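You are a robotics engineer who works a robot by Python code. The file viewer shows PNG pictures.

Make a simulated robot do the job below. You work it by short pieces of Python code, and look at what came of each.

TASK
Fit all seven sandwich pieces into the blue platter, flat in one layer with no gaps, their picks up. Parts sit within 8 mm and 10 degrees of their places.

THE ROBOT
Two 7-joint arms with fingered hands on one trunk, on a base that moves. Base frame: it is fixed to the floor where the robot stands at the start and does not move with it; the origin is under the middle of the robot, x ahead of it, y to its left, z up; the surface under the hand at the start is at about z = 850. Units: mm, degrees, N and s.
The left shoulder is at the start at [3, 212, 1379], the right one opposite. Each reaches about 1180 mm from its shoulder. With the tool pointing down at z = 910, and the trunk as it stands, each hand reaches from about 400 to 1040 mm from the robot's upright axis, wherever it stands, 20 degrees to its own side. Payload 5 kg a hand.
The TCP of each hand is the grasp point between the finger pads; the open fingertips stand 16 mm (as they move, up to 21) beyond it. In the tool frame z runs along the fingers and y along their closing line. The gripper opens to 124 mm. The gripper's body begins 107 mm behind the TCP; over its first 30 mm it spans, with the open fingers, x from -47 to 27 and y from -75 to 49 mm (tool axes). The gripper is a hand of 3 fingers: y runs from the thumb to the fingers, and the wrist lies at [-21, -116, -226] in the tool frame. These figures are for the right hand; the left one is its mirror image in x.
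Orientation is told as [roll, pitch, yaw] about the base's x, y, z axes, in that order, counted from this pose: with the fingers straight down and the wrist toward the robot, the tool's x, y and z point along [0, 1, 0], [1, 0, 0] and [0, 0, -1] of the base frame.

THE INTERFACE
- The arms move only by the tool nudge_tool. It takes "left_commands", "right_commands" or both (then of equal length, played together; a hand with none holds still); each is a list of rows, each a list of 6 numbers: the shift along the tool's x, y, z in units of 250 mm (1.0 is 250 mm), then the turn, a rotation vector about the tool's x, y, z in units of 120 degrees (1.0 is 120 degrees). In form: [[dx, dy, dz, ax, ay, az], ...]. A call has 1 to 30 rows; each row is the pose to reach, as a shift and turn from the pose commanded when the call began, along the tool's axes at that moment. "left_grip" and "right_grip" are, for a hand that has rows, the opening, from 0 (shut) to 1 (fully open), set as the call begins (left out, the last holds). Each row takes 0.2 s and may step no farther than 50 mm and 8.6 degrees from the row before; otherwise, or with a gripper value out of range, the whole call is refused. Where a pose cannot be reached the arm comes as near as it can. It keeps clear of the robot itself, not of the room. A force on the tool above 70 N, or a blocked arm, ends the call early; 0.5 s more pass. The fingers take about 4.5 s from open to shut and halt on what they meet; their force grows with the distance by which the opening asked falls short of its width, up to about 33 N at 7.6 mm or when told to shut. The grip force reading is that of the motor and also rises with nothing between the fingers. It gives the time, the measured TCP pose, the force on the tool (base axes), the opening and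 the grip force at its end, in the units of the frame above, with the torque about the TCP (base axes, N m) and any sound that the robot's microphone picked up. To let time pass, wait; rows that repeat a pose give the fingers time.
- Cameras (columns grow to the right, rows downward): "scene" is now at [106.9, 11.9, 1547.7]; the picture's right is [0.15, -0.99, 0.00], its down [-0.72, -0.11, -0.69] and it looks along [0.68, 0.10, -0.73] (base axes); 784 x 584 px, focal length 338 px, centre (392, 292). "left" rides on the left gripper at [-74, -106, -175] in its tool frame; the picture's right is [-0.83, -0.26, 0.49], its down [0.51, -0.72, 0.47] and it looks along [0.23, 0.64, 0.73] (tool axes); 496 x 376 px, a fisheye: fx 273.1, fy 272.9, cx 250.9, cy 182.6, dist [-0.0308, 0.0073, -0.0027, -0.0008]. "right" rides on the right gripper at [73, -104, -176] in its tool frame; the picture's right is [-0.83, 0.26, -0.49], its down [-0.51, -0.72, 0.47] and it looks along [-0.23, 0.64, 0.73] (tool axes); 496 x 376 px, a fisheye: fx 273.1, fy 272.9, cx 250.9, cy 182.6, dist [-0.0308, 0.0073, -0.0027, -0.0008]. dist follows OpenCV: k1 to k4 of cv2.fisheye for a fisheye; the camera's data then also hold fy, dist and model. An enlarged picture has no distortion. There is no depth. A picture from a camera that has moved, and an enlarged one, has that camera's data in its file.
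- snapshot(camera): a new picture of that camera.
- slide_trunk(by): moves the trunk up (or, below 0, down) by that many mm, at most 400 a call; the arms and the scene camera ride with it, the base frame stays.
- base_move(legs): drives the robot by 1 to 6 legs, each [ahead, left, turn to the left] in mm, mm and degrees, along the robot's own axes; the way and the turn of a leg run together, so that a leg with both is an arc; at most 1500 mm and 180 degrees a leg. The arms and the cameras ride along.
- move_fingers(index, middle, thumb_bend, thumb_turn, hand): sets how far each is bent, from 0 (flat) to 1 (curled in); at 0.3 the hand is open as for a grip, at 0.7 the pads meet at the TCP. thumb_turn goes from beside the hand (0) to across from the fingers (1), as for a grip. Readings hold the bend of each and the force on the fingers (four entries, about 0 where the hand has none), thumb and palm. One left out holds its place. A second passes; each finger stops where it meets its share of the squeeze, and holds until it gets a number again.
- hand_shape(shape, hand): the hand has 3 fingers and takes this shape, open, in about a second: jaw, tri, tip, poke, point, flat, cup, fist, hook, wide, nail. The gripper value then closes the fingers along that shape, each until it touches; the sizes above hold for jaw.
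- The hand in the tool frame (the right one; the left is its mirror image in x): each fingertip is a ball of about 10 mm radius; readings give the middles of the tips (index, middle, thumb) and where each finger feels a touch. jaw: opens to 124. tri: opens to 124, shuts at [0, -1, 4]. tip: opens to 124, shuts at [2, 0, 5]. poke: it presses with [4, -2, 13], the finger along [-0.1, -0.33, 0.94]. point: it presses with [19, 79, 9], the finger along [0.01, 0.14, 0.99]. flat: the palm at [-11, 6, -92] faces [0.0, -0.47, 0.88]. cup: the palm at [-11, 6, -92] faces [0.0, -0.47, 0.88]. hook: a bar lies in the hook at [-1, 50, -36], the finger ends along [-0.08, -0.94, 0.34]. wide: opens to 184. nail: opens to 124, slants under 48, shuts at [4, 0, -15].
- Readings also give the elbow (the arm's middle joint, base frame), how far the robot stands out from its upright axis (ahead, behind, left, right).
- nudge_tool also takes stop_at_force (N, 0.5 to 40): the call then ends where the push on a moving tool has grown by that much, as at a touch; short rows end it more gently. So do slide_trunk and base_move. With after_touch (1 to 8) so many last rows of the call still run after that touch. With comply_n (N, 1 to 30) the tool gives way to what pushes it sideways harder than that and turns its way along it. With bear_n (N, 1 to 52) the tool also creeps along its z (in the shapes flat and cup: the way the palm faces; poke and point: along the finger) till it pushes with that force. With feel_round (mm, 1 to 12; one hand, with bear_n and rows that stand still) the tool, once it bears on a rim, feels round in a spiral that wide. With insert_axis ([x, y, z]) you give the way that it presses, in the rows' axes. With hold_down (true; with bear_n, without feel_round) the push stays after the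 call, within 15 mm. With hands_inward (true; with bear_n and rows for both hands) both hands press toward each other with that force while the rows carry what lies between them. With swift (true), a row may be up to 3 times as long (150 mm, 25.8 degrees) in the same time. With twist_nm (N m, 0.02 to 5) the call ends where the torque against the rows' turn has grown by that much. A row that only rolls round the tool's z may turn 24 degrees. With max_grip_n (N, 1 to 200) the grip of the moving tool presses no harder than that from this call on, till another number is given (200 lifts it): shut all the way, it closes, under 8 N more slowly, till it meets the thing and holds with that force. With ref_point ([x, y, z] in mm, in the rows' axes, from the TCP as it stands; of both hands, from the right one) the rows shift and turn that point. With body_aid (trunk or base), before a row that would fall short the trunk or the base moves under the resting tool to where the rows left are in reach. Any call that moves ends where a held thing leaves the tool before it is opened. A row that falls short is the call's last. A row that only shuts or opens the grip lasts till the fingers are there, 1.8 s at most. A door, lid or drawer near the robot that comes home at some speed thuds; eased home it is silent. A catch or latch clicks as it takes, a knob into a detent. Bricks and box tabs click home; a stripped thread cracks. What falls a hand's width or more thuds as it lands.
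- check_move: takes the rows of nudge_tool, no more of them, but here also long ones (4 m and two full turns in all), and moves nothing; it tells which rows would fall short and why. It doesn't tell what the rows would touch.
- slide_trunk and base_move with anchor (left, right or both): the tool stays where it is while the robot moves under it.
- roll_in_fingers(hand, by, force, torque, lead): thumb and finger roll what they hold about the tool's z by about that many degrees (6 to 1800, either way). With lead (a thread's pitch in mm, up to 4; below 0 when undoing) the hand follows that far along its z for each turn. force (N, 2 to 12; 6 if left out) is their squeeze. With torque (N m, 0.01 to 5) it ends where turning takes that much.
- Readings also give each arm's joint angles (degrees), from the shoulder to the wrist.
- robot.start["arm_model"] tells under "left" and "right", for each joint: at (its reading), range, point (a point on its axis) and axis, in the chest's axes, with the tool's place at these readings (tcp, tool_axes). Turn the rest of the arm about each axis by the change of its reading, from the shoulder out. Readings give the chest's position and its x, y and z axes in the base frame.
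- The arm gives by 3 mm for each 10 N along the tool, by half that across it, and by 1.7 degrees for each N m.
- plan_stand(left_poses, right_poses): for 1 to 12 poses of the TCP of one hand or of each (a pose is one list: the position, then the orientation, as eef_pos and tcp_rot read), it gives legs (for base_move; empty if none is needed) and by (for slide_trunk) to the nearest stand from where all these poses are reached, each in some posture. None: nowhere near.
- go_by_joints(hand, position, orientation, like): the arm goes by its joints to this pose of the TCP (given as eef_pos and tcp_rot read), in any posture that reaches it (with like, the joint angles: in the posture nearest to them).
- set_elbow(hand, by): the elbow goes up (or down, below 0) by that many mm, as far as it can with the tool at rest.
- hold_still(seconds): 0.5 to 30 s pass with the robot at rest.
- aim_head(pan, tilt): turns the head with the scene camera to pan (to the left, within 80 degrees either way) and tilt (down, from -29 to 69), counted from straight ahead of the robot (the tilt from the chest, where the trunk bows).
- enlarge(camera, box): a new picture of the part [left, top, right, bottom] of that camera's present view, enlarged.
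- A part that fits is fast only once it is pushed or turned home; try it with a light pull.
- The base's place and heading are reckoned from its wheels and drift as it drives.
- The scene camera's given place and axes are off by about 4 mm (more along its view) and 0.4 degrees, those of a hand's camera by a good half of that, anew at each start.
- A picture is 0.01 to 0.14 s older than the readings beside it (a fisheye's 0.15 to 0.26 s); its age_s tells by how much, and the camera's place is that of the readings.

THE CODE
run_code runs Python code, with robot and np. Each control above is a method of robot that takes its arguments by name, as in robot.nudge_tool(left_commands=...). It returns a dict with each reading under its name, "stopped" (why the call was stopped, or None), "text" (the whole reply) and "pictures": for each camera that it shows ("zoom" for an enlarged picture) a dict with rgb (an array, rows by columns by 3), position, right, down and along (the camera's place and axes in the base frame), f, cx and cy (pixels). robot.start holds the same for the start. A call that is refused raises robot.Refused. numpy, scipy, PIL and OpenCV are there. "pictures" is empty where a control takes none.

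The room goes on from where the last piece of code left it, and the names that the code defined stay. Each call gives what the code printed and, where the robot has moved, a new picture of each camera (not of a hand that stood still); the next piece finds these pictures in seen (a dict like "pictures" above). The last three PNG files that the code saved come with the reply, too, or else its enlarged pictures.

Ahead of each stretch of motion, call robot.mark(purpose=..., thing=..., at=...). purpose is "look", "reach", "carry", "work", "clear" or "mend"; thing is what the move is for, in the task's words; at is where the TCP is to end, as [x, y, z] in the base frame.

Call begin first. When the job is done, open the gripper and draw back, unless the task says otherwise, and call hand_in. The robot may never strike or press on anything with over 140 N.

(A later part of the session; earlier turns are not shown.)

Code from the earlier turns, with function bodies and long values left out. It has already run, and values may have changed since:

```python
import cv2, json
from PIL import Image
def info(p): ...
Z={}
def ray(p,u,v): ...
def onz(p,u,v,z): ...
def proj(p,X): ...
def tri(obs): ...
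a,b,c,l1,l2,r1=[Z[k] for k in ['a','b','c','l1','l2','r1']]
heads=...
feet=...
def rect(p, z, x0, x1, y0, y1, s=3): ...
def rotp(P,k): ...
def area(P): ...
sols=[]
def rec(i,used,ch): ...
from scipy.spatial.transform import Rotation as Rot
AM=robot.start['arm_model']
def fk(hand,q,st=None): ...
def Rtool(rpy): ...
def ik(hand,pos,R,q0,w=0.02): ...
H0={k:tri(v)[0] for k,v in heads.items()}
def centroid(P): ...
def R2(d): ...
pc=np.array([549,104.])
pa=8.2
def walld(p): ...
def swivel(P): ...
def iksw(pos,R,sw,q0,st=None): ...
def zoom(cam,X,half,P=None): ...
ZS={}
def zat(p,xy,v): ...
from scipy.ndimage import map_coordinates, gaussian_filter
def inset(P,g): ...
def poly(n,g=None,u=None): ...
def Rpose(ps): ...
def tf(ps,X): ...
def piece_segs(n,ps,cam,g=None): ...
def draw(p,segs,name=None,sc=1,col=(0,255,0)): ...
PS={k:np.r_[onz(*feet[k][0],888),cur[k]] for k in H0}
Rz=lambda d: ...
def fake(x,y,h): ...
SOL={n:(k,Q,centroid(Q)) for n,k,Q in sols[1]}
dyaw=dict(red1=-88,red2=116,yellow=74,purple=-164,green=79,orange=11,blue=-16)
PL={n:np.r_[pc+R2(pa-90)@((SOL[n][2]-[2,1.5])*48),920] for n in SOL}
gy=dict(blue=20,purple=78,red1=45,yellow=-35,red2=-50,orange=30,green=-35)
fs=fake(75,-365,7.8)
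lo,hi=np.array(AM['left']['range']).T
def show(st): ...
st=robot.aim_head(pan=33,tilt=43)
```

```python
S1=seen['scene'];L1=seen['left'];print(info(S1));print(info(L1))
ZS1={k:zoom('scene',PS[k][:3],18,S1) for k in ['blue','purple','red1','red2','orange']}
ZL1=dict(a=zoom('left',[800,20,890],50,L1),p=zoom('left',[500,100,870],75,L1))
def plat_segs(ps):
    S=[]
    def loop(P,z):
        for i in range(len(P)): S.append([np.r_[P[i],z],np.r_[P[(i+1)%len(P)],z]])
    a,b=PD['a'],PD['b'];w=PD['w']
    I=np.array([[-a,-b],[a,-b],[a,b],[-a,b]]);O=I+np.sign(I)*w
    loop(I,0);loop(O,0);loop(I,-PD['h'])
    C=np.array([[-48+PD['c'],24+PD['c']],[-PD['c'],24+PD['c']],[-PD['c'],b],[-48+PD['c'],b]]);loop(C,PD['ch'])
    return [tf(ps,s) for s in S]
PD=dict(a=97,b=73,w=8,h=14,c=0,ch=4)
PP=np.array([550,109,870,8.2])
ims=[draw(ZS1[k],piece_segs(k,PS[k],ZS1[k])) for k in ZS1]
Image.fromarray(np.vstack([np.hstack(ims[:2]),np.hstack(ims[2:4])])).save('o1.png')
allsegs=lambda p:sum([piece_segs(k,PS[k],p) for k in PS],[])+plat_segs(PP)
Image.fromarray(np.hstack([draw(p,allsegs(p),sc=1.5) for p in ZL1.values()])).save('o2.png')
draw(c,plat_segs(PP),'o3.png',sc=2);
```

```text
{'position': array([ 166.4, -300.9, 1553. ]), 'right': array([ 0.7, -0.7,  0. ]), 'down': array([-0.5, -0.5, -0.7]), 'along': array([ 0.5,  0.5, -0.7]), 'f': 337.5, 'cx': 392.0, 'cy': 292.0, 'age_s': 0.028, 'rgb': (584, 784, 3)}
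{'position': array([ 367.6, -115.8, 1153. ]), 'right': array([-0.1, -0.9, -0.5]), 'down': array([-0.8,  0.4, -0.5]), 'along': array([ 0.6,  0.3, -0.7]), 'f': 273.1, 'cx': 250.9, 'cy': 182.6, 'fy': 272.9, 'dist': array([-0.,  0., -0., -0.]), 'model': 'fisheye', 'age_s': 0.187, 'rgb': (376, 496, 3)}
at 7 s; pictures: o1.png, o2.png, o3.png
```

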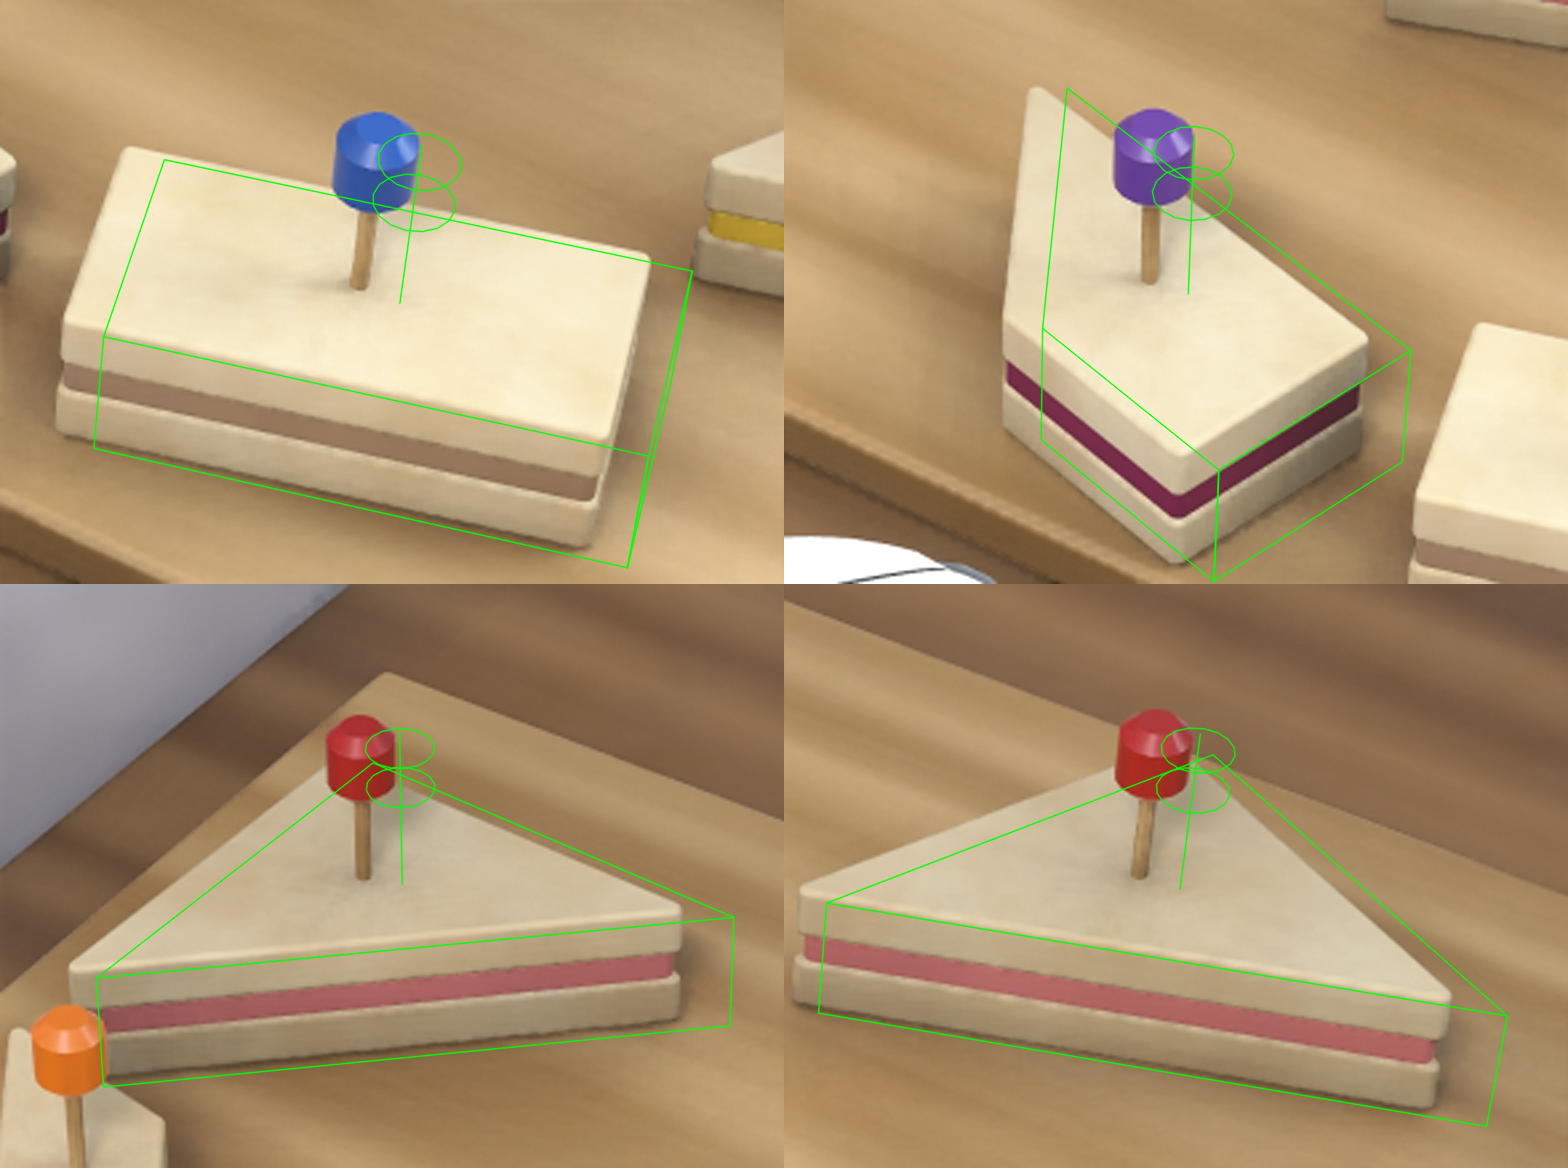

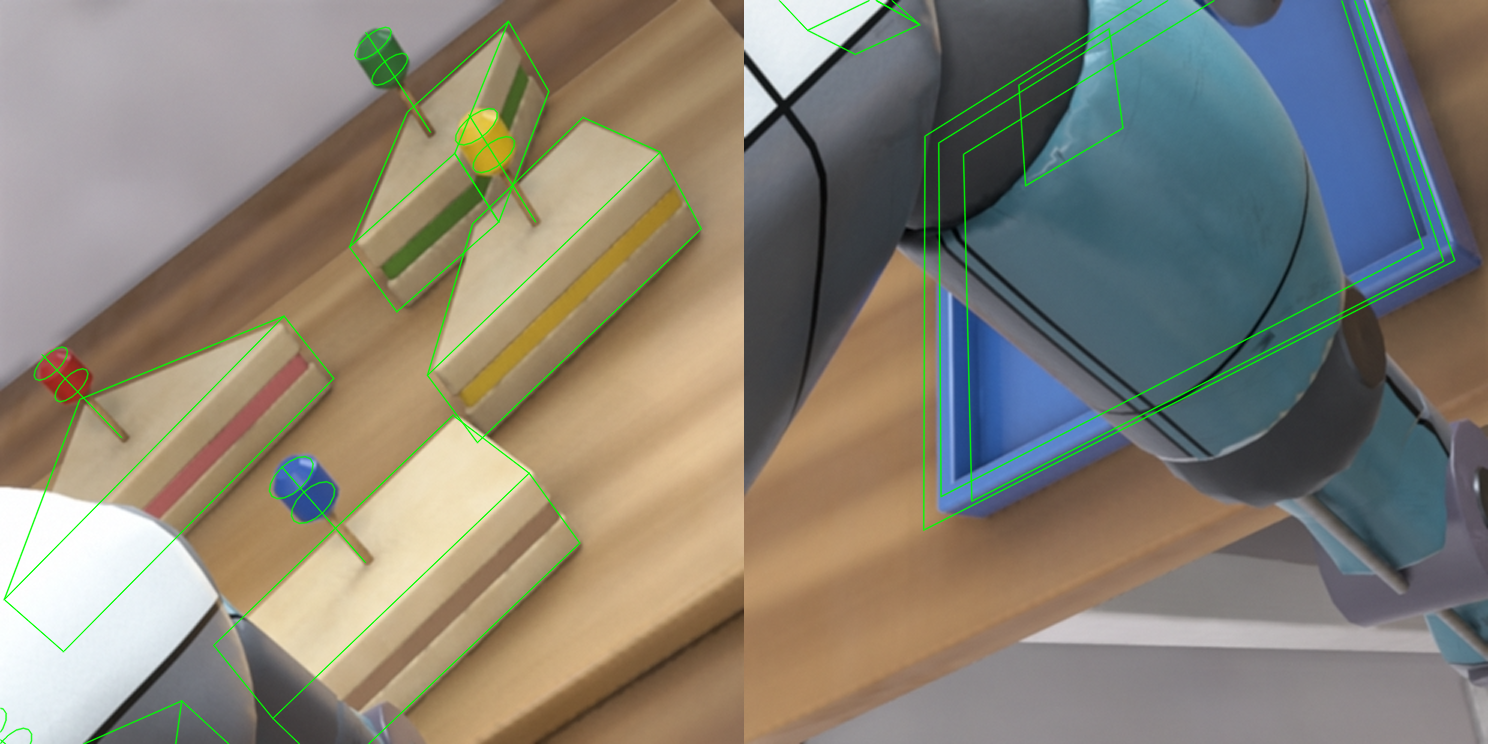

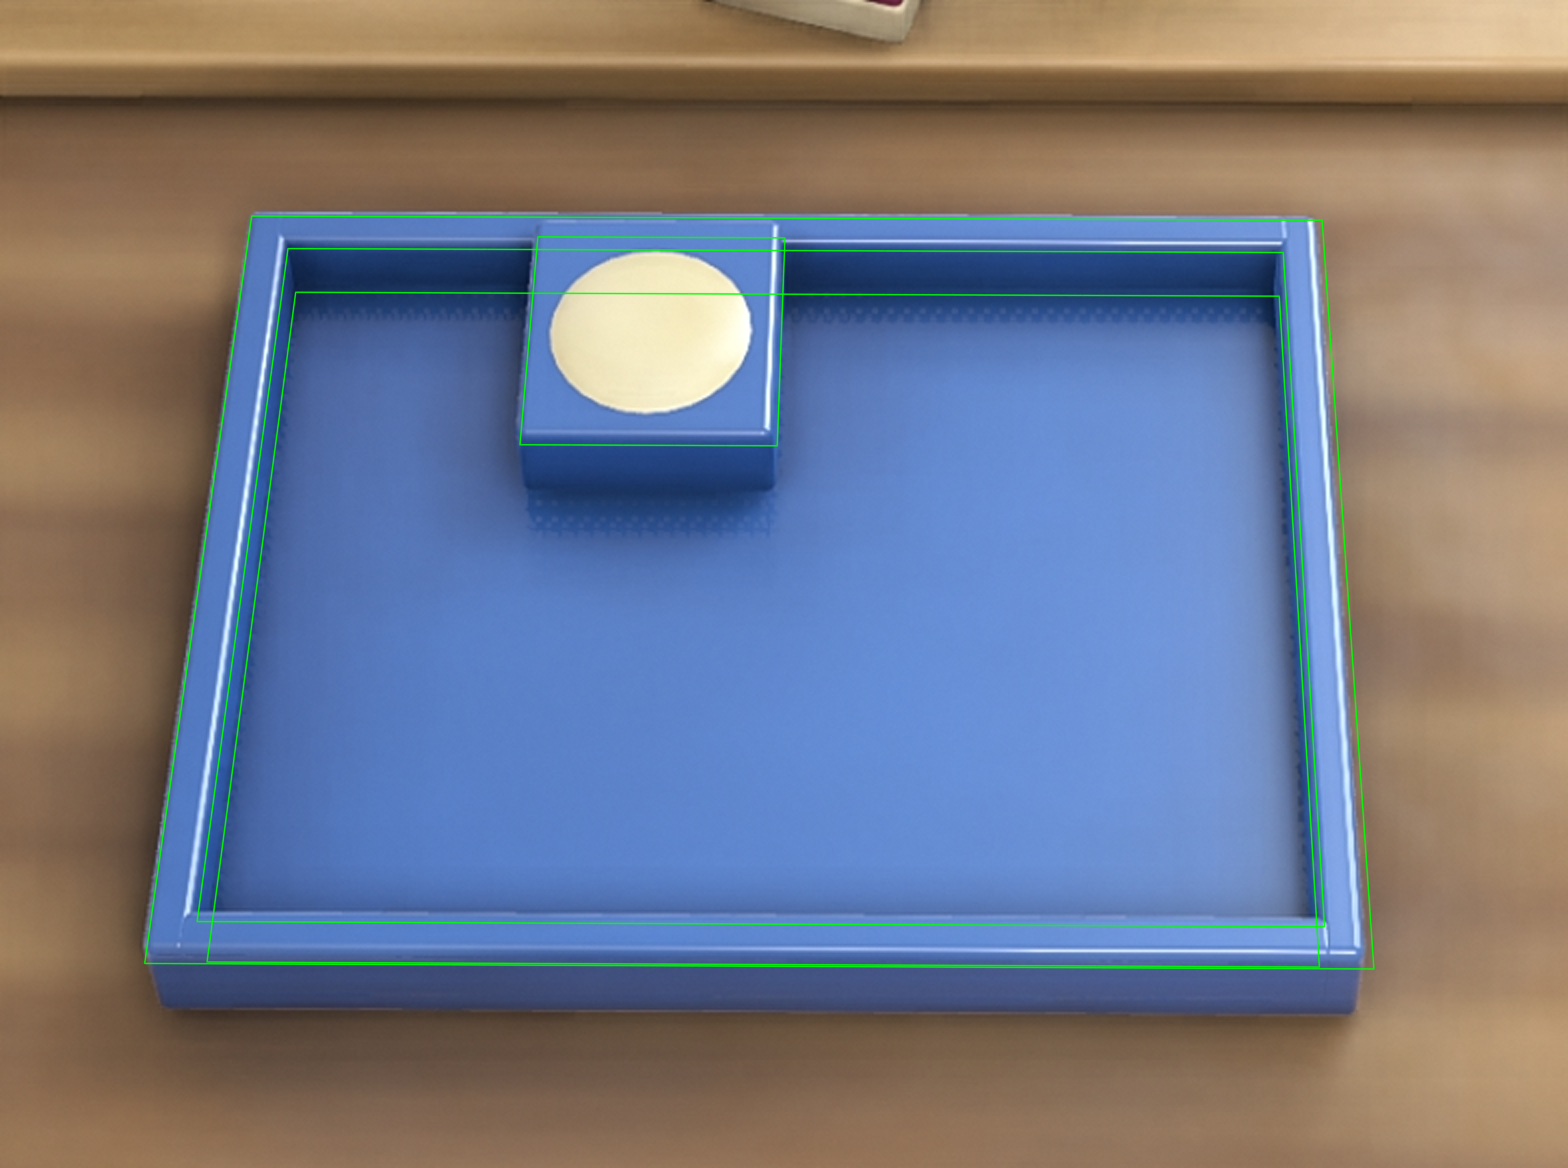

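```python
from scipy.spatial.transform import Slerp
from scipy.interpolate import PchipInterpolator
def tool(st): return np.array(st['left_eef_pos'],float),Rtool(st['left_tcp_rot'])
def rows_for(poses,st):
    p0,Rc=tool(st)
    return [list(map(float,np.r_[Rc.T@(p-p0)/250,Rot.from_matrix(Rc.T@R).as_rotvec(degrees=True)/120])) for p,R in poses]
def path(wps,st,v=36,w=7.5,nmin=2):
    # wps: [x,y,z,roll,pitch,yaw]; a smooth curve through them, eased at both ends
    W=np.array([list(st['left_eef_pos'])+list(st['left_tcp_rot'])]+[list(x) for x in wps],float)
    cost=lambda D:np.maximum(np.linalg.norm(D[:,:3],axis=1)/v,np.linalg.norm(D[:,3:],axis=1)/w)+1e-6
    s=np.r_[0,np.cumsum(cost(np.diff(W,axis=0)))]
    F=PchipInterpolator(s,W)(np.linspace(0,s[-1],600))
    s=np.r_[0,np.cumsum(cost(np.diff(F,axis=0)))]
    n=max(nmin,int(np.ceil(s[-1]+1.0)))
    sp=np.ones(n);sp[0]=.5;sp[-1]=.5
    t=np.cumsum(sp)/sp.sum()*s[-1]
    Q=np.stack([np.interp(t,s,F[:,i]) for i in range(6)],1)
    return [(q[:3],Rtool(q[3:])) for q in Q]
LOG=[]
def go(wps,grip=None,v=36,w=7.5,nmin=2,check=True,**kw):
    global st
    rows=rows_for(path(wps,st,v,w,nmin),st)
    if check:
        r=robot.check_move(left_commands=rows)
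        if 'every row is in reach' not in r['text']: raise Exception(r['text'])
    if grip is not None: kw['left_grip']=grip
    st=robot.nudge_tool(left_commands=rows,**kw); LOG.append(st); show(st); return st
robot.mark(purpose='reach',thing='rectangular sandwich piece (blue pick)',at=[620,45,985])
go([[620,45,985,0,0,10]],grip=0.33);
```

```text
stopped None t 9.2 pos [618.6, 47.5, 985.9] rot [0.0, 0.1, 10.0] F [-0.4, 0.3, -0.5] w 41.9 gf 0.0
  q [19.9, 8.7, 11.1, 120.1, 11.8, -97.7, -4.5] elbow [176.6, -51.0, 929.3] sw 6 wall 371 chest [60.6, -363.5, 1381.3]
  tips [[-7.5, 29.1, 5.0], [15.0, 29.9, 5.6], [0.1, -31.1, 2.8]] ff [0.0, 0.0, 0.0, 0.1, 0.0, 0.0] [("left joints allow a turn about the tool's z of", [220.0, -120.0])]
at 9 s; pictures: scene, left
```

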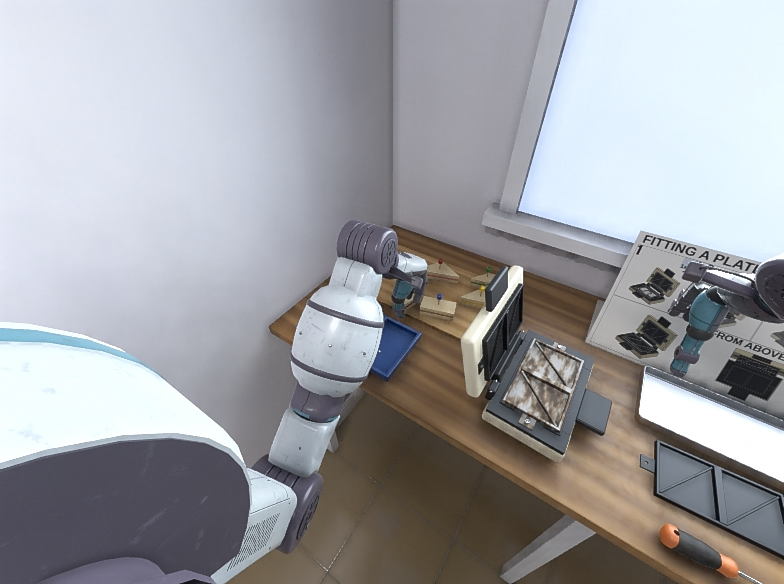

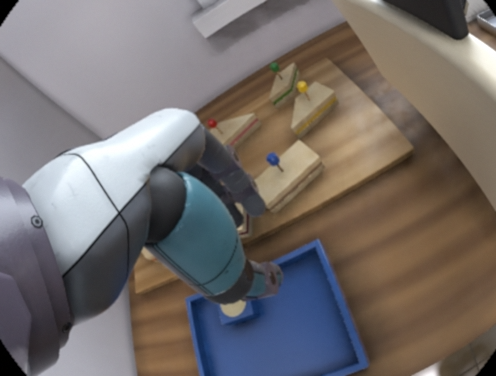

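```python
L2=seen['left'];S2=seen['scene']
VIEWS=[]
def addview(p,cam,st_,objs,tag=''):
    v=dict(p=p,cam=cam,st=st_,objs=objs,tag=tag); VIEWS.append(v); return v
st1=dict(st);st1['left_eef_pos']=[460.5,-26.8,977.7];st1['left_tcp_rot']=[0,0,8.8];st1['left_fingertips']=robot.start['left_fingertips']
addview(ZL1['a'],'left',st1,['blue','yellow','green','red2'],'p1');addview(ZL1['p'],'left',st1,['plat'],'p1')
addview(zoom('left',[800,10,890],80,L2),'left',st,['blue','yellow','green','red2'],'p2')
addview(robot.enlarge(camera='left',box=[180,225,375,376])['pictures']['zoom'],'left',st,['plat'],'p2')
def hand_caps(s):
    p0,R=tool(s);ti,tm,tt=[np.array(x) for x in s['left_fingertips']]
    C=[]
    kt=np.array([2,-37,-92.]);mt=tt*.55+kt*.45+[0,-8,0]
    C+=[(tt,mt,15),(mt,kt,19),(mt*.5+kt*.5,kt,26)]
    for t,x in((ti,-12),(tm,20)):
        k=np.array([x,30,-80.]);m_=t*.45+k*.55+[0,16,0]
        C+=[(t,m_,14),(m_,k,16)]
    C+=[(np.array([2,15,-105.]),np.array([6,-45,-135.]),37),(np.array([8,-45,-135.]),np.array([21,-90,-190.]),42)]
    return [(p0+R@a_,p0+R@b_,r) for a_,b_,r in C]
def arm_caps(s):
    P=fk('left',s['left_joint angles'],s)[2];p0,R=tool(s);E,W=P[3],P[5]
    ax=np.cross(W-E,P[6]-W);ax/=np.linalg.norm(ax)
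    return hand_caps(s)+[(P[1],E,70),(E,W,55),(E+(W-E)*.52,E+(W-E)*.68,84),(W-ax*35,W+ax*35,52),(p0+R@np.array([-74,-106,-175.]),p0+R@np.array([0,-90,-180.]),24)]
def occl(o,X,caps):
    m=np.zeros(len(X),bool);D=X-o;L=np.linalg.norm(D,axis=1);D=D/L[:,None]
    for a_,b_,r in caps:
        for cpt in np.linspace(a_,b_,max(2,int(np.linalg.norm(b_-a_)/r*3))):
            t=np.clip(D@(cpt-o),0,L); m|=np.linalg.norm(o+D*t[:,None]-cpt,axis=1)<r
    return m
def maskview(p,caps):
    H,W=p['rgb'].shape[:2];uv=[(u,v) for u in range(0,W,4) for v in range(0,H,4)]
    X=np.array([p['position']+1500*ray(p,u,v)[1] for u,v in uv]);m=occl(p['position'],X,caps)
    im=p['rgb'].copy()
    for (u,v),k in zip(uv,m):
        if k: im[v,u]=(255,0,0)
    return cv2.resize(im,None,fx=2,fy=2,interpolation=cv2.INTER_NEAREST)
Image.fromarray(np.hstack([maskview(L2,hand_caps(st)),maskview(L1,hand_caps(st1))])).save('o1.png')
Image.fromarray(maskview(S2,arm_caps(st))[380:1000,450:1100]).save('o3.png')
Image.fromarray(np.hstack([draw(v['p'],allsegs(v['p']),sc=1.6) for v in VIEWS[2:]])).save('o2.png')
```

```text
at 9 s; pictures: o1.png, o3.png, o2.png
```

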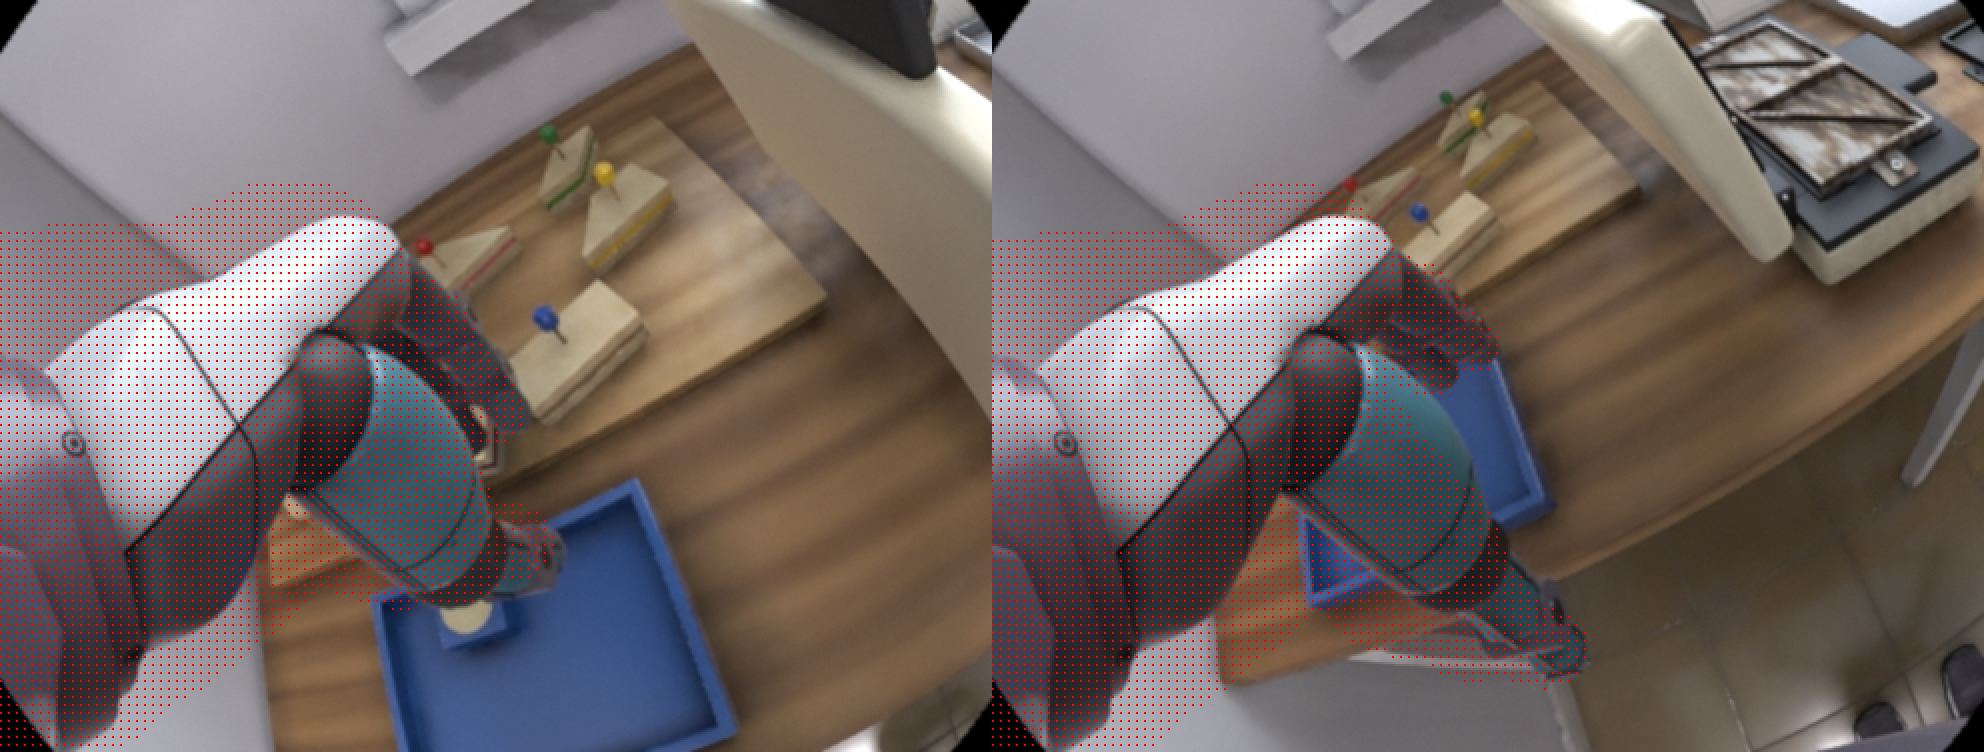

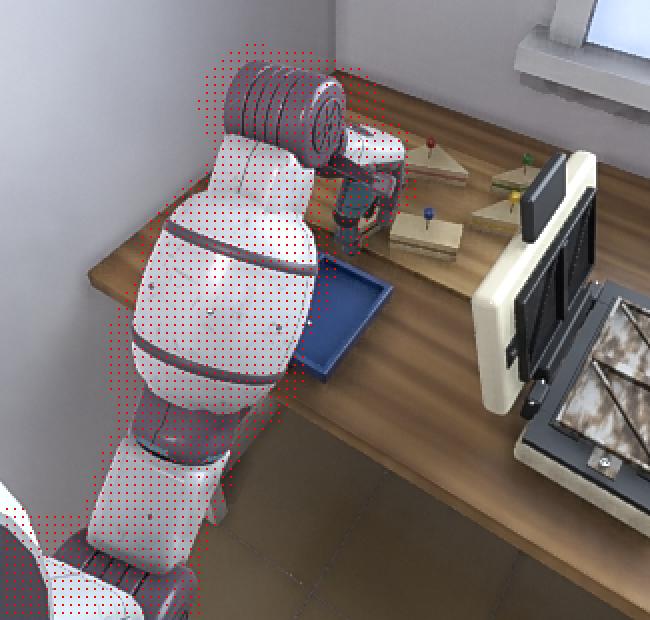

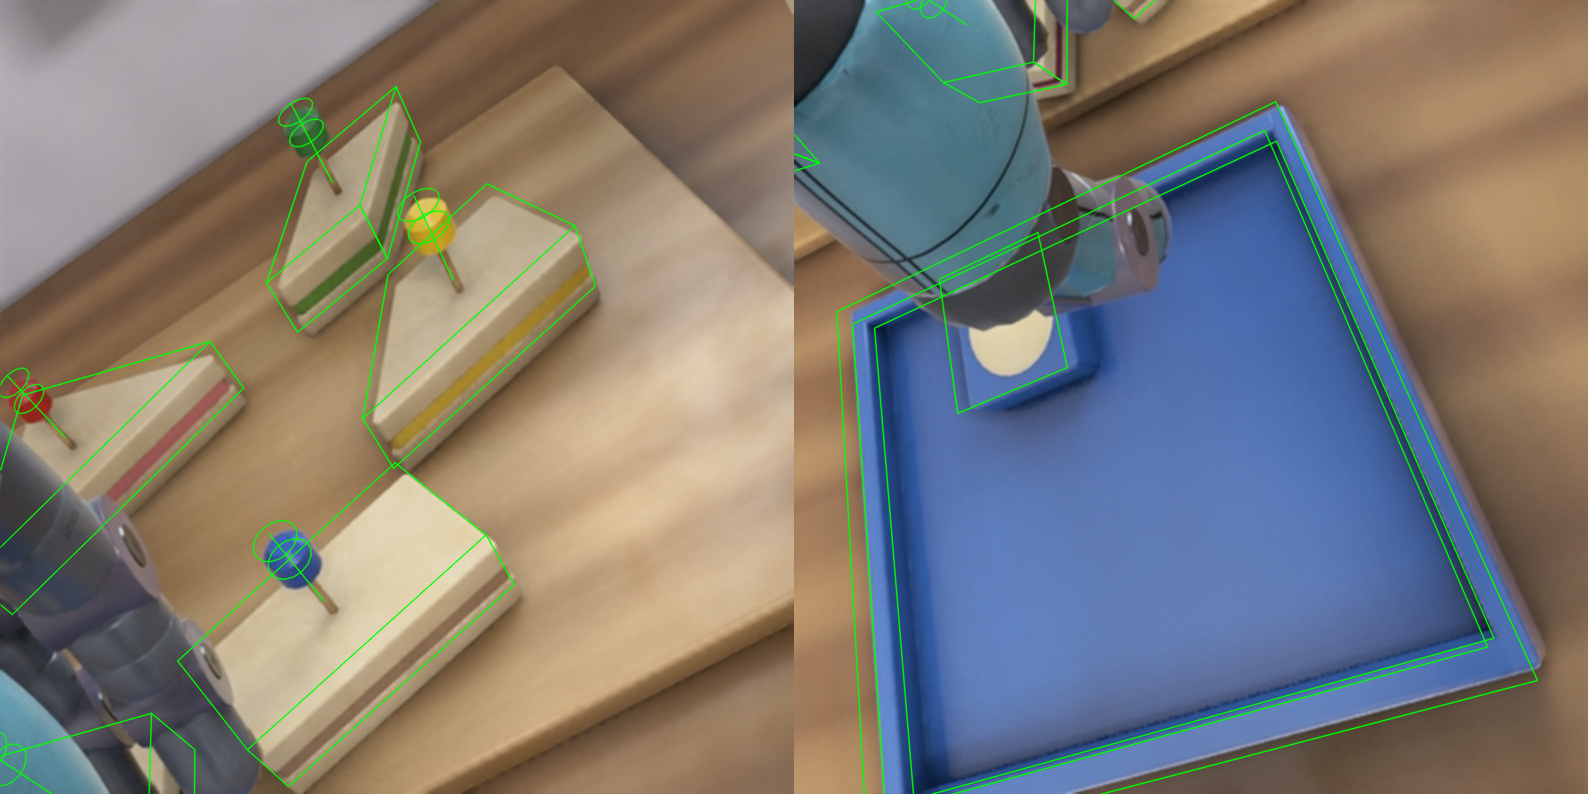

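```python
import copy,time
PAR={'cam_left':np.zeros(6),'cam_scene':np.zeros(6),'cam_right':np.zeros(6),'odo':np.zeros(3),
 'ztop':np.array([890.]),'pd':np.array([48.,1.0,28.,24.2,34.,38.,7.,11.,17.]),'td':np.array([97.,73.,7.,22.,14.,5.,0.,19.5]),'plat':np.array([548,106,872,8.2])}
for k in PS: PAR[k]=np.array([PS[k][0]-2,PS[k][1]-3,0,PS[k][3],0,0])
def opose(par,k):
    if k=='plat': return par['plat']
    ps=par[k].copy(); ps[2]+=par['ztop'][0]; return ps
def ccam(par,v):
    p=v['p'];cc=par['cam_'+v['cam']]
    A=np.stack([p['right'],p['down'],p['along']],1);pos=p['position']+A@cc[:3];A=A@Rot.from_rotvec(np.radians(cc[3:])).as_matrix()
    if v['tag']=='pre':
        o=par['odo'];Rr=Rz(o[2]);pos=Rr@pos+[o[0],o[1],0];A=Rr@A
    q=dict(p);q.update(position=pos,right=A[:,0],down=A[:,1],along=A[:,2]);return q
BEV=1.0
def unit(x): return x/np.linalg.norm(x,axis=-1,keepdims=True)
def edge_pts(A,B,nn,z,up,o,ts,sil,r=BEV):
    # rounded horizontal edge, outward normal nn, up=+1 for a top edge
    T=unit(np.r_[B-A,0]);N=np.r_[nn,0];Zv=np.array([0,0,up*1.])
    X=np.c_[A+ts[:,None]*(B-A),np.full(len(ts),z)]-r*N-r*Zv
    if sil:
        m=unit(np.cross(T,X-o));m*=np.sign(m@(N+Zv))[:,None]
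    else: m=unit(N+Zv)
    return X+r*m,np.tile(T,(len(ts),1))
def base(k): return k.split('_')[0]
def feats(par,k,o,spec=None):
    # gives X,T,weight,kind in the model frame; spec freezes the facing choice
    out=[];sp=[] if spec is None else None;it=iter(spec) if spec is not None else None
    def dec(x):
        if it is not None: return next(it)
        sp.append(x);return x
    def add(XT,w,kind): out.append((XT[0],XT[1],np.full(len(XT[0]),w),np.full(len(XT[0]),kind)))
    if k=='plat':
        a_,b_,w,H,h,ch,cc,rd=par['td']
        I=np.array([[-a_,-b_],[a_,-b_],[a_,b_],[-a_,b_]]);O=I+np.sign(I)*w;u=par['pd'][0]
        C=np.array([[-u+cc,u/2+cc],[-cc,u/2+cc],[-cc,b_],[-u+cc,b_]])
        ts=np.linspace(.05,.95,30)
        for i in range(4):
            e=unit(I[(i+1)%4]-I[i]);nn=np.array([e[1],-e[0]])
            if dec(nn@(o[:2]-O[i])>0): add(edge_pts(O[i],O[(i+1)%4],nn,-H,-1,o,ts,True),.6,0)
            else: add(edge_pts(O[i],O[(i+1)%4],nn,0,1,o,ts,True),1,0)
            if dec(-nn@(o[:2]-I[i])<0): add(edge_pts(I[i],I[(i+1)%4],-nn,0,1,o,ts,True),1,1)
            if i!=2:
                if dec(nn@(o[:2]-C[i])<0): add(edge_pts(C[i],C[(i+1)%4],nn,ch,1,o,ts[::3],True),.7,1)
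                else: add(edge_pts(C[i],C[(i+1)%4],nn,ch,1,o,ts[::3],False),.3,1)
        t=np.linspace(0,2*np.pi,24,endpoint=False)
        add((np.c_[-u/2+rd*np.cos(t),u+rd*np.sin(t),np.full(24,ch)],np.c_[-np.sin(t),np.cos(t),0*t]),.5,2)
    else:
        u,g,th,k0,k1,k2,kr,f0,f1=par['pd'];P=poly(base(k),g,u)
        for i in range(len(P)):
            A,B=P[i],P[(i+1)%len(P)];L=np.linalg.norm(B-A);e=(B-A)/L;nn=np.array([e[1],-e[0]])
            n=dec(int(L/4));ts=np.linspace(.08,.92,n)
            fc=dec(nn@(o[:2]-A)/o[2])
            if fc<=0: add(edge_pts(A,B,nn,0,1,o,ts,True),1,3)
            else:
                if fc>.12: add(edge_pts(A,B,nn,0,1,o,ts,False),.4,4)
                add(edge_pts(A,B,nn,-th,-1,o,ts,True),.5,5)
                if fc>.35:
                    add(edge_pts(A,B,nn,-f0,-1,o,ts,True),.7,6)
                    add(edge_pts(A-nn*.7,B-nn*.7,nn,-f1,1,o,ts,False,0),.7,6)
        d=unit(np.array([0,0,30.])-o);e1=unit(np.cross(d,[0,0,1]));e2=np.cross(e1,d)
        t=np.linspace(0,2*np.pi,24,endpoint=False);t=t[np.sin(t)>-.95]
        N=np.cos(t)[:,None]*e1+np.sin(t)[:,None]*e2;hN=unit(N*[1,1,0])
        cand=np.stack([hN*kr+[0,0,k0],hN*kr+[0,0,k1],hN*kr*.55+[0,0,k2]])
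        X=cand[np.argmax((cand*N).sum(2),0),np.arange(len(t))]
        add((X,np.cross(N,d)),1,7)
    return [np.concatenate(x) for x in zip(*out)],sp
def prism_hit(o,X,P,z0,z1,eps=0.0):
    D=X-o;t0=np.zeros(len(X));t1=1-2.5/np.linalg.norm(D,axis=1)
    pl=[(np.array([0,0,1.]),z1+eps),(np.array([0,0,-1.]),-z0+eps)]
    for i in range(len(P)):
        e=unit(P[(i+1)%len(P)]-P[i]);nn=np.array([e[1],-e[0],0]);pl.append((nn,nn[:2]@P[i]+eps))
    for nn,dd in pl:
        den=D@nn;t=(dd-o@nn)/np.where(abs(den)<1e-9,1e-9,den)
        t1=np.where(den>0,np.minimum(t1,t),t1);t0=np.where(den<=0,np.maximum(t0,t),t0)
    return t0<t1
def box2(x0,x1,y0,y1): return np.array([[x0,y0],[x1,y0],[x1,y1],[x0,y1]],float)
def hidden(par,v,k,Xw,cam):
    m=np.zeros(len(Xw),bool)
    if v['st'] is not None: m|=occl(cam['position'],Xw,hand_caps(v['st']) if v['cam']=='left' else arm_caps(v['st']))
    for j in v.get('all',list(PS)+['plat']):
        ps=opose(par,j);R=Rpose(ps);o=R.T@(cam['position']-ps[:3]);X=(Xw-ps[:3])@R
        if j=='plat':
            a_,b_,w,H,h,ch,cc,rd=par['td'];eps=1. if k!=j else -.5
            m|=prism_hit(o,X,box2(-48,0,24,b_),-h,ch,eps)
            for bx in [(-a_-w,-a_,-b_-w,b_+w),(a_,a_+w,-b_-w,b_+w),(-a_,a_,-b_-w,-b_),(-a_,a_,b_,b_+w)]: m|=prism_hit(o,X,box2(*bx),-H,0,eps)
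        else:
            if j!=k: m|=prism_hit(o,X,poly(base(j)),-28,0,1.2)
            mk=occl(o,X,[(np.array([0,0,28.]),np.array([0,0,33.]),10),(np.array([0,0,2.]),np.array([0,0,26.]),3.5)])
            m|=mk&((X[:,2]<10) if j==k else True)
    return m
def match(par,v,k,rng):
    cam=ccam(par,v);ps=opose(par,k);R=Rpose(ps);o=R.T@(cam['position']-ps[:3])
    (X,T,w,kind),sp=feats(par,k,o);Xw=X@R.T+ps[:3];Tw=T@R.T
    q=proj(cam,Xw);t=unit(proj(cam,Xw+Tw*.5)-q);n=np.c_[t[:,1],-t[:,0]]
    Nw=unit(np.cross(Tw,Xw-cam['position']));sc=abs(((proj(cam,Xw+Nw)-q)*n).sum(1))
    if 'lab' not in v:
        lab=cv2.cvtColor(v['p']['rgb'].astype(np.float32)/255,cv2.COLOR_RGB2Lab);v['lab']=cv2.GaussianBlur(lab,(0,0),1.0)
        v['img']=cv2.GaussianBlur(v['p']['rgb'].astype(np.float32),(0,0),1.0)
    H,W=v['lab'].shape[:2];s=np.arange(-rng,rng+.01,.1)
    ok=(q[:,0]>4)&(q[:,0]<W-5)&(q[:,1]>4)&(q[:,1]<H-5)&~hidden(par,v,k,Xw,cam)&(((Xw-cam['position'])@cam['along'])>20)
    pr=0
    for dt in (-2,0,2):
        G_=(q[:,None]-.5+dt*t[:,None]+(s[None,:]*sc[:,None])[...,None]*n[:,None]).astype(np.float32)
        pr=pr+np.stack([map_coordinates(v['img'][...,c_],[G_[...,1],G_[...,0]],order=1,mode='nearest') for c_ in range(3)],-1)/3
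    pr=gaussian_filter(pr,(0,1.5,0),mode='nearest')
    g=np.linalg.norm(np.gradient(pr,axis=1),axis=2)/(.1*sc[:,None])
    pk=np.zeros_like(g);pk[:,1:-1]=g[:,1:-1]*((g[:,1:-1]>=g[:,2:])&(g[:,1:-1]>=g[:,:-2]));pk[:,:3]=0;pk[:,-3:]=0
    i=np.argmax(np.sqrt(pk)*np.exp(-.5*(s/(rng*.6))**2),1);gm=pk[np.arange(len(i)),i]
    ok&=gm>2.5
    return dict(v=v,k=k,sp=sp,ok=ok,q=q+(s[i]*sc)[:,None]*n,n=n,sc=sc,w=w*np.clip(gm/8,.3,1),kind=kind,d=s[i])
def resid(par,M):
    cam=ccam(par,M['v']);ps=opose(par,M['k']);R=Rpose(ps);o=R.T@(cam['position']-ps[:3])
    (X,_,_,_),_=feats(par,M['k'],o,M['sp']);ok=M['ok']
    return ((proj(cam,X[ok]@R.T+ps[:3])-M['q'][ok])*M['n'][ok]).sum(1)/M['sc'][ok]
def solve(par,free,Ms,pts=(),pri=None,its=3,sig=.35):
    # free: {key:[indices]}, pri: {key:(mean,sd)}
    idx=[(k,i) for k in free for i in free[k]];pri=pri or {}
    blocks=[((lambda p_,M=M:resid(p_,M)),M['w'][M['ok']]/sig,{M['k'],'cam_'+M['v']['cam'],'pd','td' if M['k']=='plat' else 'ztop'}|({'odo'} if M['v']['tag']=='pre' else set())) for M in Ms if M['ok'].any()]
    for v,k,X,uv in pts:
        def f(p_,v=v,k=k,X=X,uv=uv):
            cam=ccam(p_,v);Xw=tf(opose(p_,k),X);return (proj(cam,Xw)[0]-uv)*((Xw-cam['position'])@cam['along'])/cam['f']
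        blocks.append((f,np.ones(2)/2.,{k,'cam_'+v['cam'],'ztop','odo'}))
    for _ in range(its):
        Hs=np.eye(len(idx))*1e-4;g=np.zeros(len(idx))
        for f,w,dep in blocks:
            r=f(par);J=np.zeros((len(r),len(idx)))
            for j,(k,i) in enumerate(idx):
                if k in dep: par[k][i]+=1e-3;J[:,j]=(f(par)-r)/1e-3;par[k][i]-=1e-3
            ww=w**2/(1+(r*w.max()/1.5)**2);Hs+=J.T@(J*ww[:,None]);g+=J.T@(r*ww)
        for j,(k,i) in enumerate(idx):
            if k in pri: m_,sd=pri[k];Hs[j,j]+=1/sd[i]**2;g[j]+=(par[k][i]-m_[i])/sd[i]**2
        d=-np.linalg.solve(Hs,g)
        for j,(k,i) in enumerate(idx): par[k][i]+=d[j]
    return dict(zip(idx,np.sqrt(np.diag(np.linalg.inv(Hs)))))
def overlay(par,v,Ms=(),sc=1.5,wire=True):
    cam=ccam(par,v);segs=[]
    a_,b_,w,H,h,ch,cc,rd=par['td'];PD.update(a=a_,b=b_,w=w,h=h,c=cc,ch=ch)
    if wire:
        for k in v['objs']: segs+=plat_segs(par['plat']) if k=='plat' else piece_segs(base(k),opose(par,k),cam)
    im=draw(cam,segs,sc=sc)
    for M in Ms:
        if M['v'] is v and M['ok'].any():
            for q,r in zip(M['q'][M['ok']],resid(par,M)): cv2.circle(im,tuple(int(x) for x in np.round(q*sc-.5)),2,(255,0,0) if abs(r)>.6 else (255,255,0),-1)
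    return im
mk=lambda p,cam,objs,s=None:dict(p=p,cam=cam,st=s,objs=objs,tag='pre')
PRE={id(a):mk(a,'scene',[]),id(b):mk(b,'scene',[]),id(c):mk(c,'scene',['plat']),id(l1):mk(l1,'left',['plat','purple','blue'],robot.start),id(l2):mk(l2,'left',list(PS),robot.start),id(r1):mk(r1,'right',list(PS)+['plat'])}
pts=[]
for k in heads:
    for p,u,v_ in heads[k]: pts.append((PRE[id(p)],k,[0,0,30.5],(u,v_)))
    for p,u,v_ in feet[k]: pts.append((PRE[id(p)],k,[0,0,0],(u,v_)))
for k,uv in dict(green=(382,58),yellow=(486,141),red2=(63,374),blue=(305,488)).items(): pts.append((VIEWS[0],k,[0,0,30.5],np.array(uv)/1.5))
for k,uv in dict(green=(306,132),yellow=(432,225),red2=(26,400),blue=(293,559)).items(): pts.append((VIEWS[2],k,[0,0,30.5],np.array(uv)/1.6))
SV1={k:dict(p=ZS1[k],cam='scene',st=st1,objs=[k],tag='p1') for k in ZS1}
for k,uv in dict(blue=(376,162),purple=(369,157),red1=(361,174),red2=(369,170)).items(): pts.append((SV1[k],k,[0,0,30.5],np.array(uv)))
for v_,X,uv in [(PRE[id(c)],[-104,80,0],(125,106)),(PRE[id(c)],[104,80,0],(658,109)),(PRE[id(c)],[104,-80,0],(682,477)),(PRE[id(c)],[-104,-80,0],(73,474)),(PRE[id(l1)],[-104,80,0],(22,295)),(PRE[id(l1)],[104,80,0],(214,146)),(PRE[id(l1)],[104,-80,0],(410,221)),(PRE[id(l1)],[-104,-80,0],(130,416)),(VIEWS[3],[104,80,0],((1285-794)/1.6,105/1.6)),(VIEWS[3],[104,-80,0],((1545-794)/1.6,666/1.6))]: pts.append((v_,'plat',X,np.array(uv)))
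FREE={'cam_left':range(6),'cam_scene':range(6),'cam_right':range(6),'odo':range(3),'ztop':[0],'plat':range(4)}
for k in PS: FREE[k]=[0,1]
PRI={'cam_left':(np.zeros(6),[2,2,3,.25,.25,.25]),'cam_right':(np.zeros(6),[2,2,3,.25,.25,.25]),'cam_scene':(np.zeros(6),[4,4,6,.4,.4,.4]),'odo':(np.zeros(3),[10,10,1])}
solve(PAR,FREE,[],pts,PRI,its=8)
np.set_printoptions(precision=2)
for k in PAR: print(k,PAR[k])
```

```text
cam_left [-3.17 -0.95  0.63  0.04 -0.17 -0.01]
cam_scene [ 3.39 -0.66  4.19 -0.06  0.17 -0.02]
cam_right [-0.9   1.96  0.17 -0.21 -0.11 -0.12]
odo [-0.57  3.42  0.23]
ztop [891.83]
pd [48.   1.  28.  24.2 34.  38.   7.  11.  17. ]
td [97.  73.   7.  22.  14.   5.   0.  19.5]
plat [552.67 109.08 869.06   8.34]
red1 [817.44 314.82   0.     5.8    0.     0.  ]
red2 [870.08 124.71   0.   -18.     0.     0.  ]
green [931.62  -4.54   0.    19.     0.     0.  ]
yellow [847.14 -32.43   0.    24.2    0.     0.  ]
blue [742.2   36.34   0.    24.5    0.     0.  ]
purple [712.92 137.69   0.    -7.8    0.     0.  ]
orange [711.74 291.55   0.    -2.8    0.     0.  ]
at 9 s; pictures: none, as the robot has not moved
```

```python
ALLV=[v for v in PRE.values() if v['objs']]+[mk(ZS[k],'scene',[k]) for k in PS]+[mk(ZS['cup'],'scene',['plat'])]+list(SV1.values())+VIEWS
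for k in PS: FREE[k]=[0,1,3]
t0=time.time()
for rng in (3,2,1.3):
    Ms=[match(PAR,v,k,rng) for v in ALLV for k in v['objs']]
    if rng<3:
        FREE['pd']=range(9);FREE['td']=[0,1,2,3,5,6,7]
    sd=solve(PAR,FREE,Ms,(),PRI,its=2)
print(time.time()-t0)
for k in PAR: print(k,PAR[k],np.array([sd.get((k,i),0) for i in range(len(PAR[k]))]))
print([(M['v']['cam'][0],M['k'],int(M['ok'].sum()),round(float(np.median(abs(resid(PAR,M)))),2)) for M in Ms if M['ok'].any()])
Image.fromarray(np.hstack([overlay(PAR,v,Ms,1.6,False) for v in VIEWS[2:4]])).save('o1.png')
Image.fromarray(overlay(PAR,PRE[id(c)],Ms,2)).save('o2.png')
Image.fromarray(np.hstack([overlay(PAR,SV1[k],Ms,1,False) for k in ('blue','purple')])).save('o3.png')
```

```text
4.47208046913147
cam_left [-0.68 -1.52 -9.94 -0.23 -0.24 -0.08] [0.69 0.92 1.18 0.01 0.02 0.01]
cam_scene [ 8.69  2.67  7.32 -0.11 -0.24 -0.02] [0.55 1.18 1.11 0.03 0.02 0.02]
cam_right [-4.74  7.84 -9.65 -0.32 -0.3  -0.15] [1.   0.81 1.1  0.03 0.03 0.03]
odo [ 3.88 -5.7   0.39] [0.18 0.27 0.01]
ztop [902.46] [1.58]
pd [46.5   0.7  26.58 23.88 33.69 36.69  6.39  9.97 16.26] [0.07 0.04 0.06 0.07 0.08 0.06 0.03 0.05 0.05]
td [93.9  70.63  7.46 20.55 14.    4.25  0.02 18.46] [0.06 0.06 0.07 0.23 0.   0.16 0.08 0.08]
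plat [544.03 100.17 882.4    8.58] [0.3  0.47 1.57 0.03]
red1 [802.22 302.38   0.     5.93   0.     0.  ] [0.42 0.54 0.   0.07 0.   0.  ]
red2 [853.93 116.48   0.   -18.06   0.     0.  ] [0.4  0.49 0.   0.06 0.   0.  ]
green [914.64  -8.96   0.    19.96   0.     0.  ] [0.41 0.46 0.   0.08 0.   0.  ]
yellow [832.34 -36.82   0.    24.62   0.     0.  ] [0.39 0.45 0.   0.09 0.   0.  ]
blue [729.76  29.74   0.    24.76   0.     0.  ] [0.37 0.46 0.   0.07 0.   0.  ]
purple [700.72 128.6    0.    -7.64   0.     0.  ] [0.37 0.5  0.   0.08 0.   0.  ]
orange [699.44 279.07   0.    -2.62   0.     0.  ] [0.39 0.55 0.   0.11 0.   0.  ]
[('s', 'plat', 204, 0.09), ('l', 'plat', 234, 0.16), ('l', 'purple', 155, 0.23), ('l', 'blue', 181, 0.13), ('l', 'red1', 152, 0.19), ('l', 'red2', 191, 0.19), ('l', 'green', 119, 0.36), ('l', 'yellow', 109, 0.18), ('l', 'blue', 180, 0.12), ('l', 'purple', 156, 0.18), ('l', 'orange', 149, 0.15), ('r', 'red1', 187, 0.21), ('r', 'red2', 188, 0.21), ('r', 'green', 147, 0.43), ('r', 'yellow', 140, 0.43), ('r', 'blue', 147, 0.16), ('r', 'purple', 120, 0.11), ('r', 'orange', 75, 0.09), ('r', 'plat', 84, 0.15), ('s', 'red1', 177, 0.12), ('s', 'red2', 187, 0.11), ('s', 'green', 147, 0.12), ('s', 'yellow', 138, 0.14), ('s', 'blue', 155, 0.12), ('s', 'purple', 163, 0.11), ('s', 'orange', 107, 0.14), ('s', 'plat', 88, 0.07), ('s', 'blue', 147, 0.09), ('s', 'purple', 133, 0.11), ('s', 'red2', 189, 0.09), ('l', 'blue', 110, 0.17), ('l', 'yellow', 144, 0.15), ('l', 'green', 115, 0.22), ('l', 'red2', 108, 0.19), ('l', 'plat', 49, 0.34), ('l', 'blue', 136, 0.09), ('l', 'yellow', 141, 0.15), ('l', 'green', 141, 0.17), ('l', 'red2', 112, 0.25), ('l', 'plat', 152, 0.18)]
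at 9 s; pictures: o1.png, o2.png, o3.png
```

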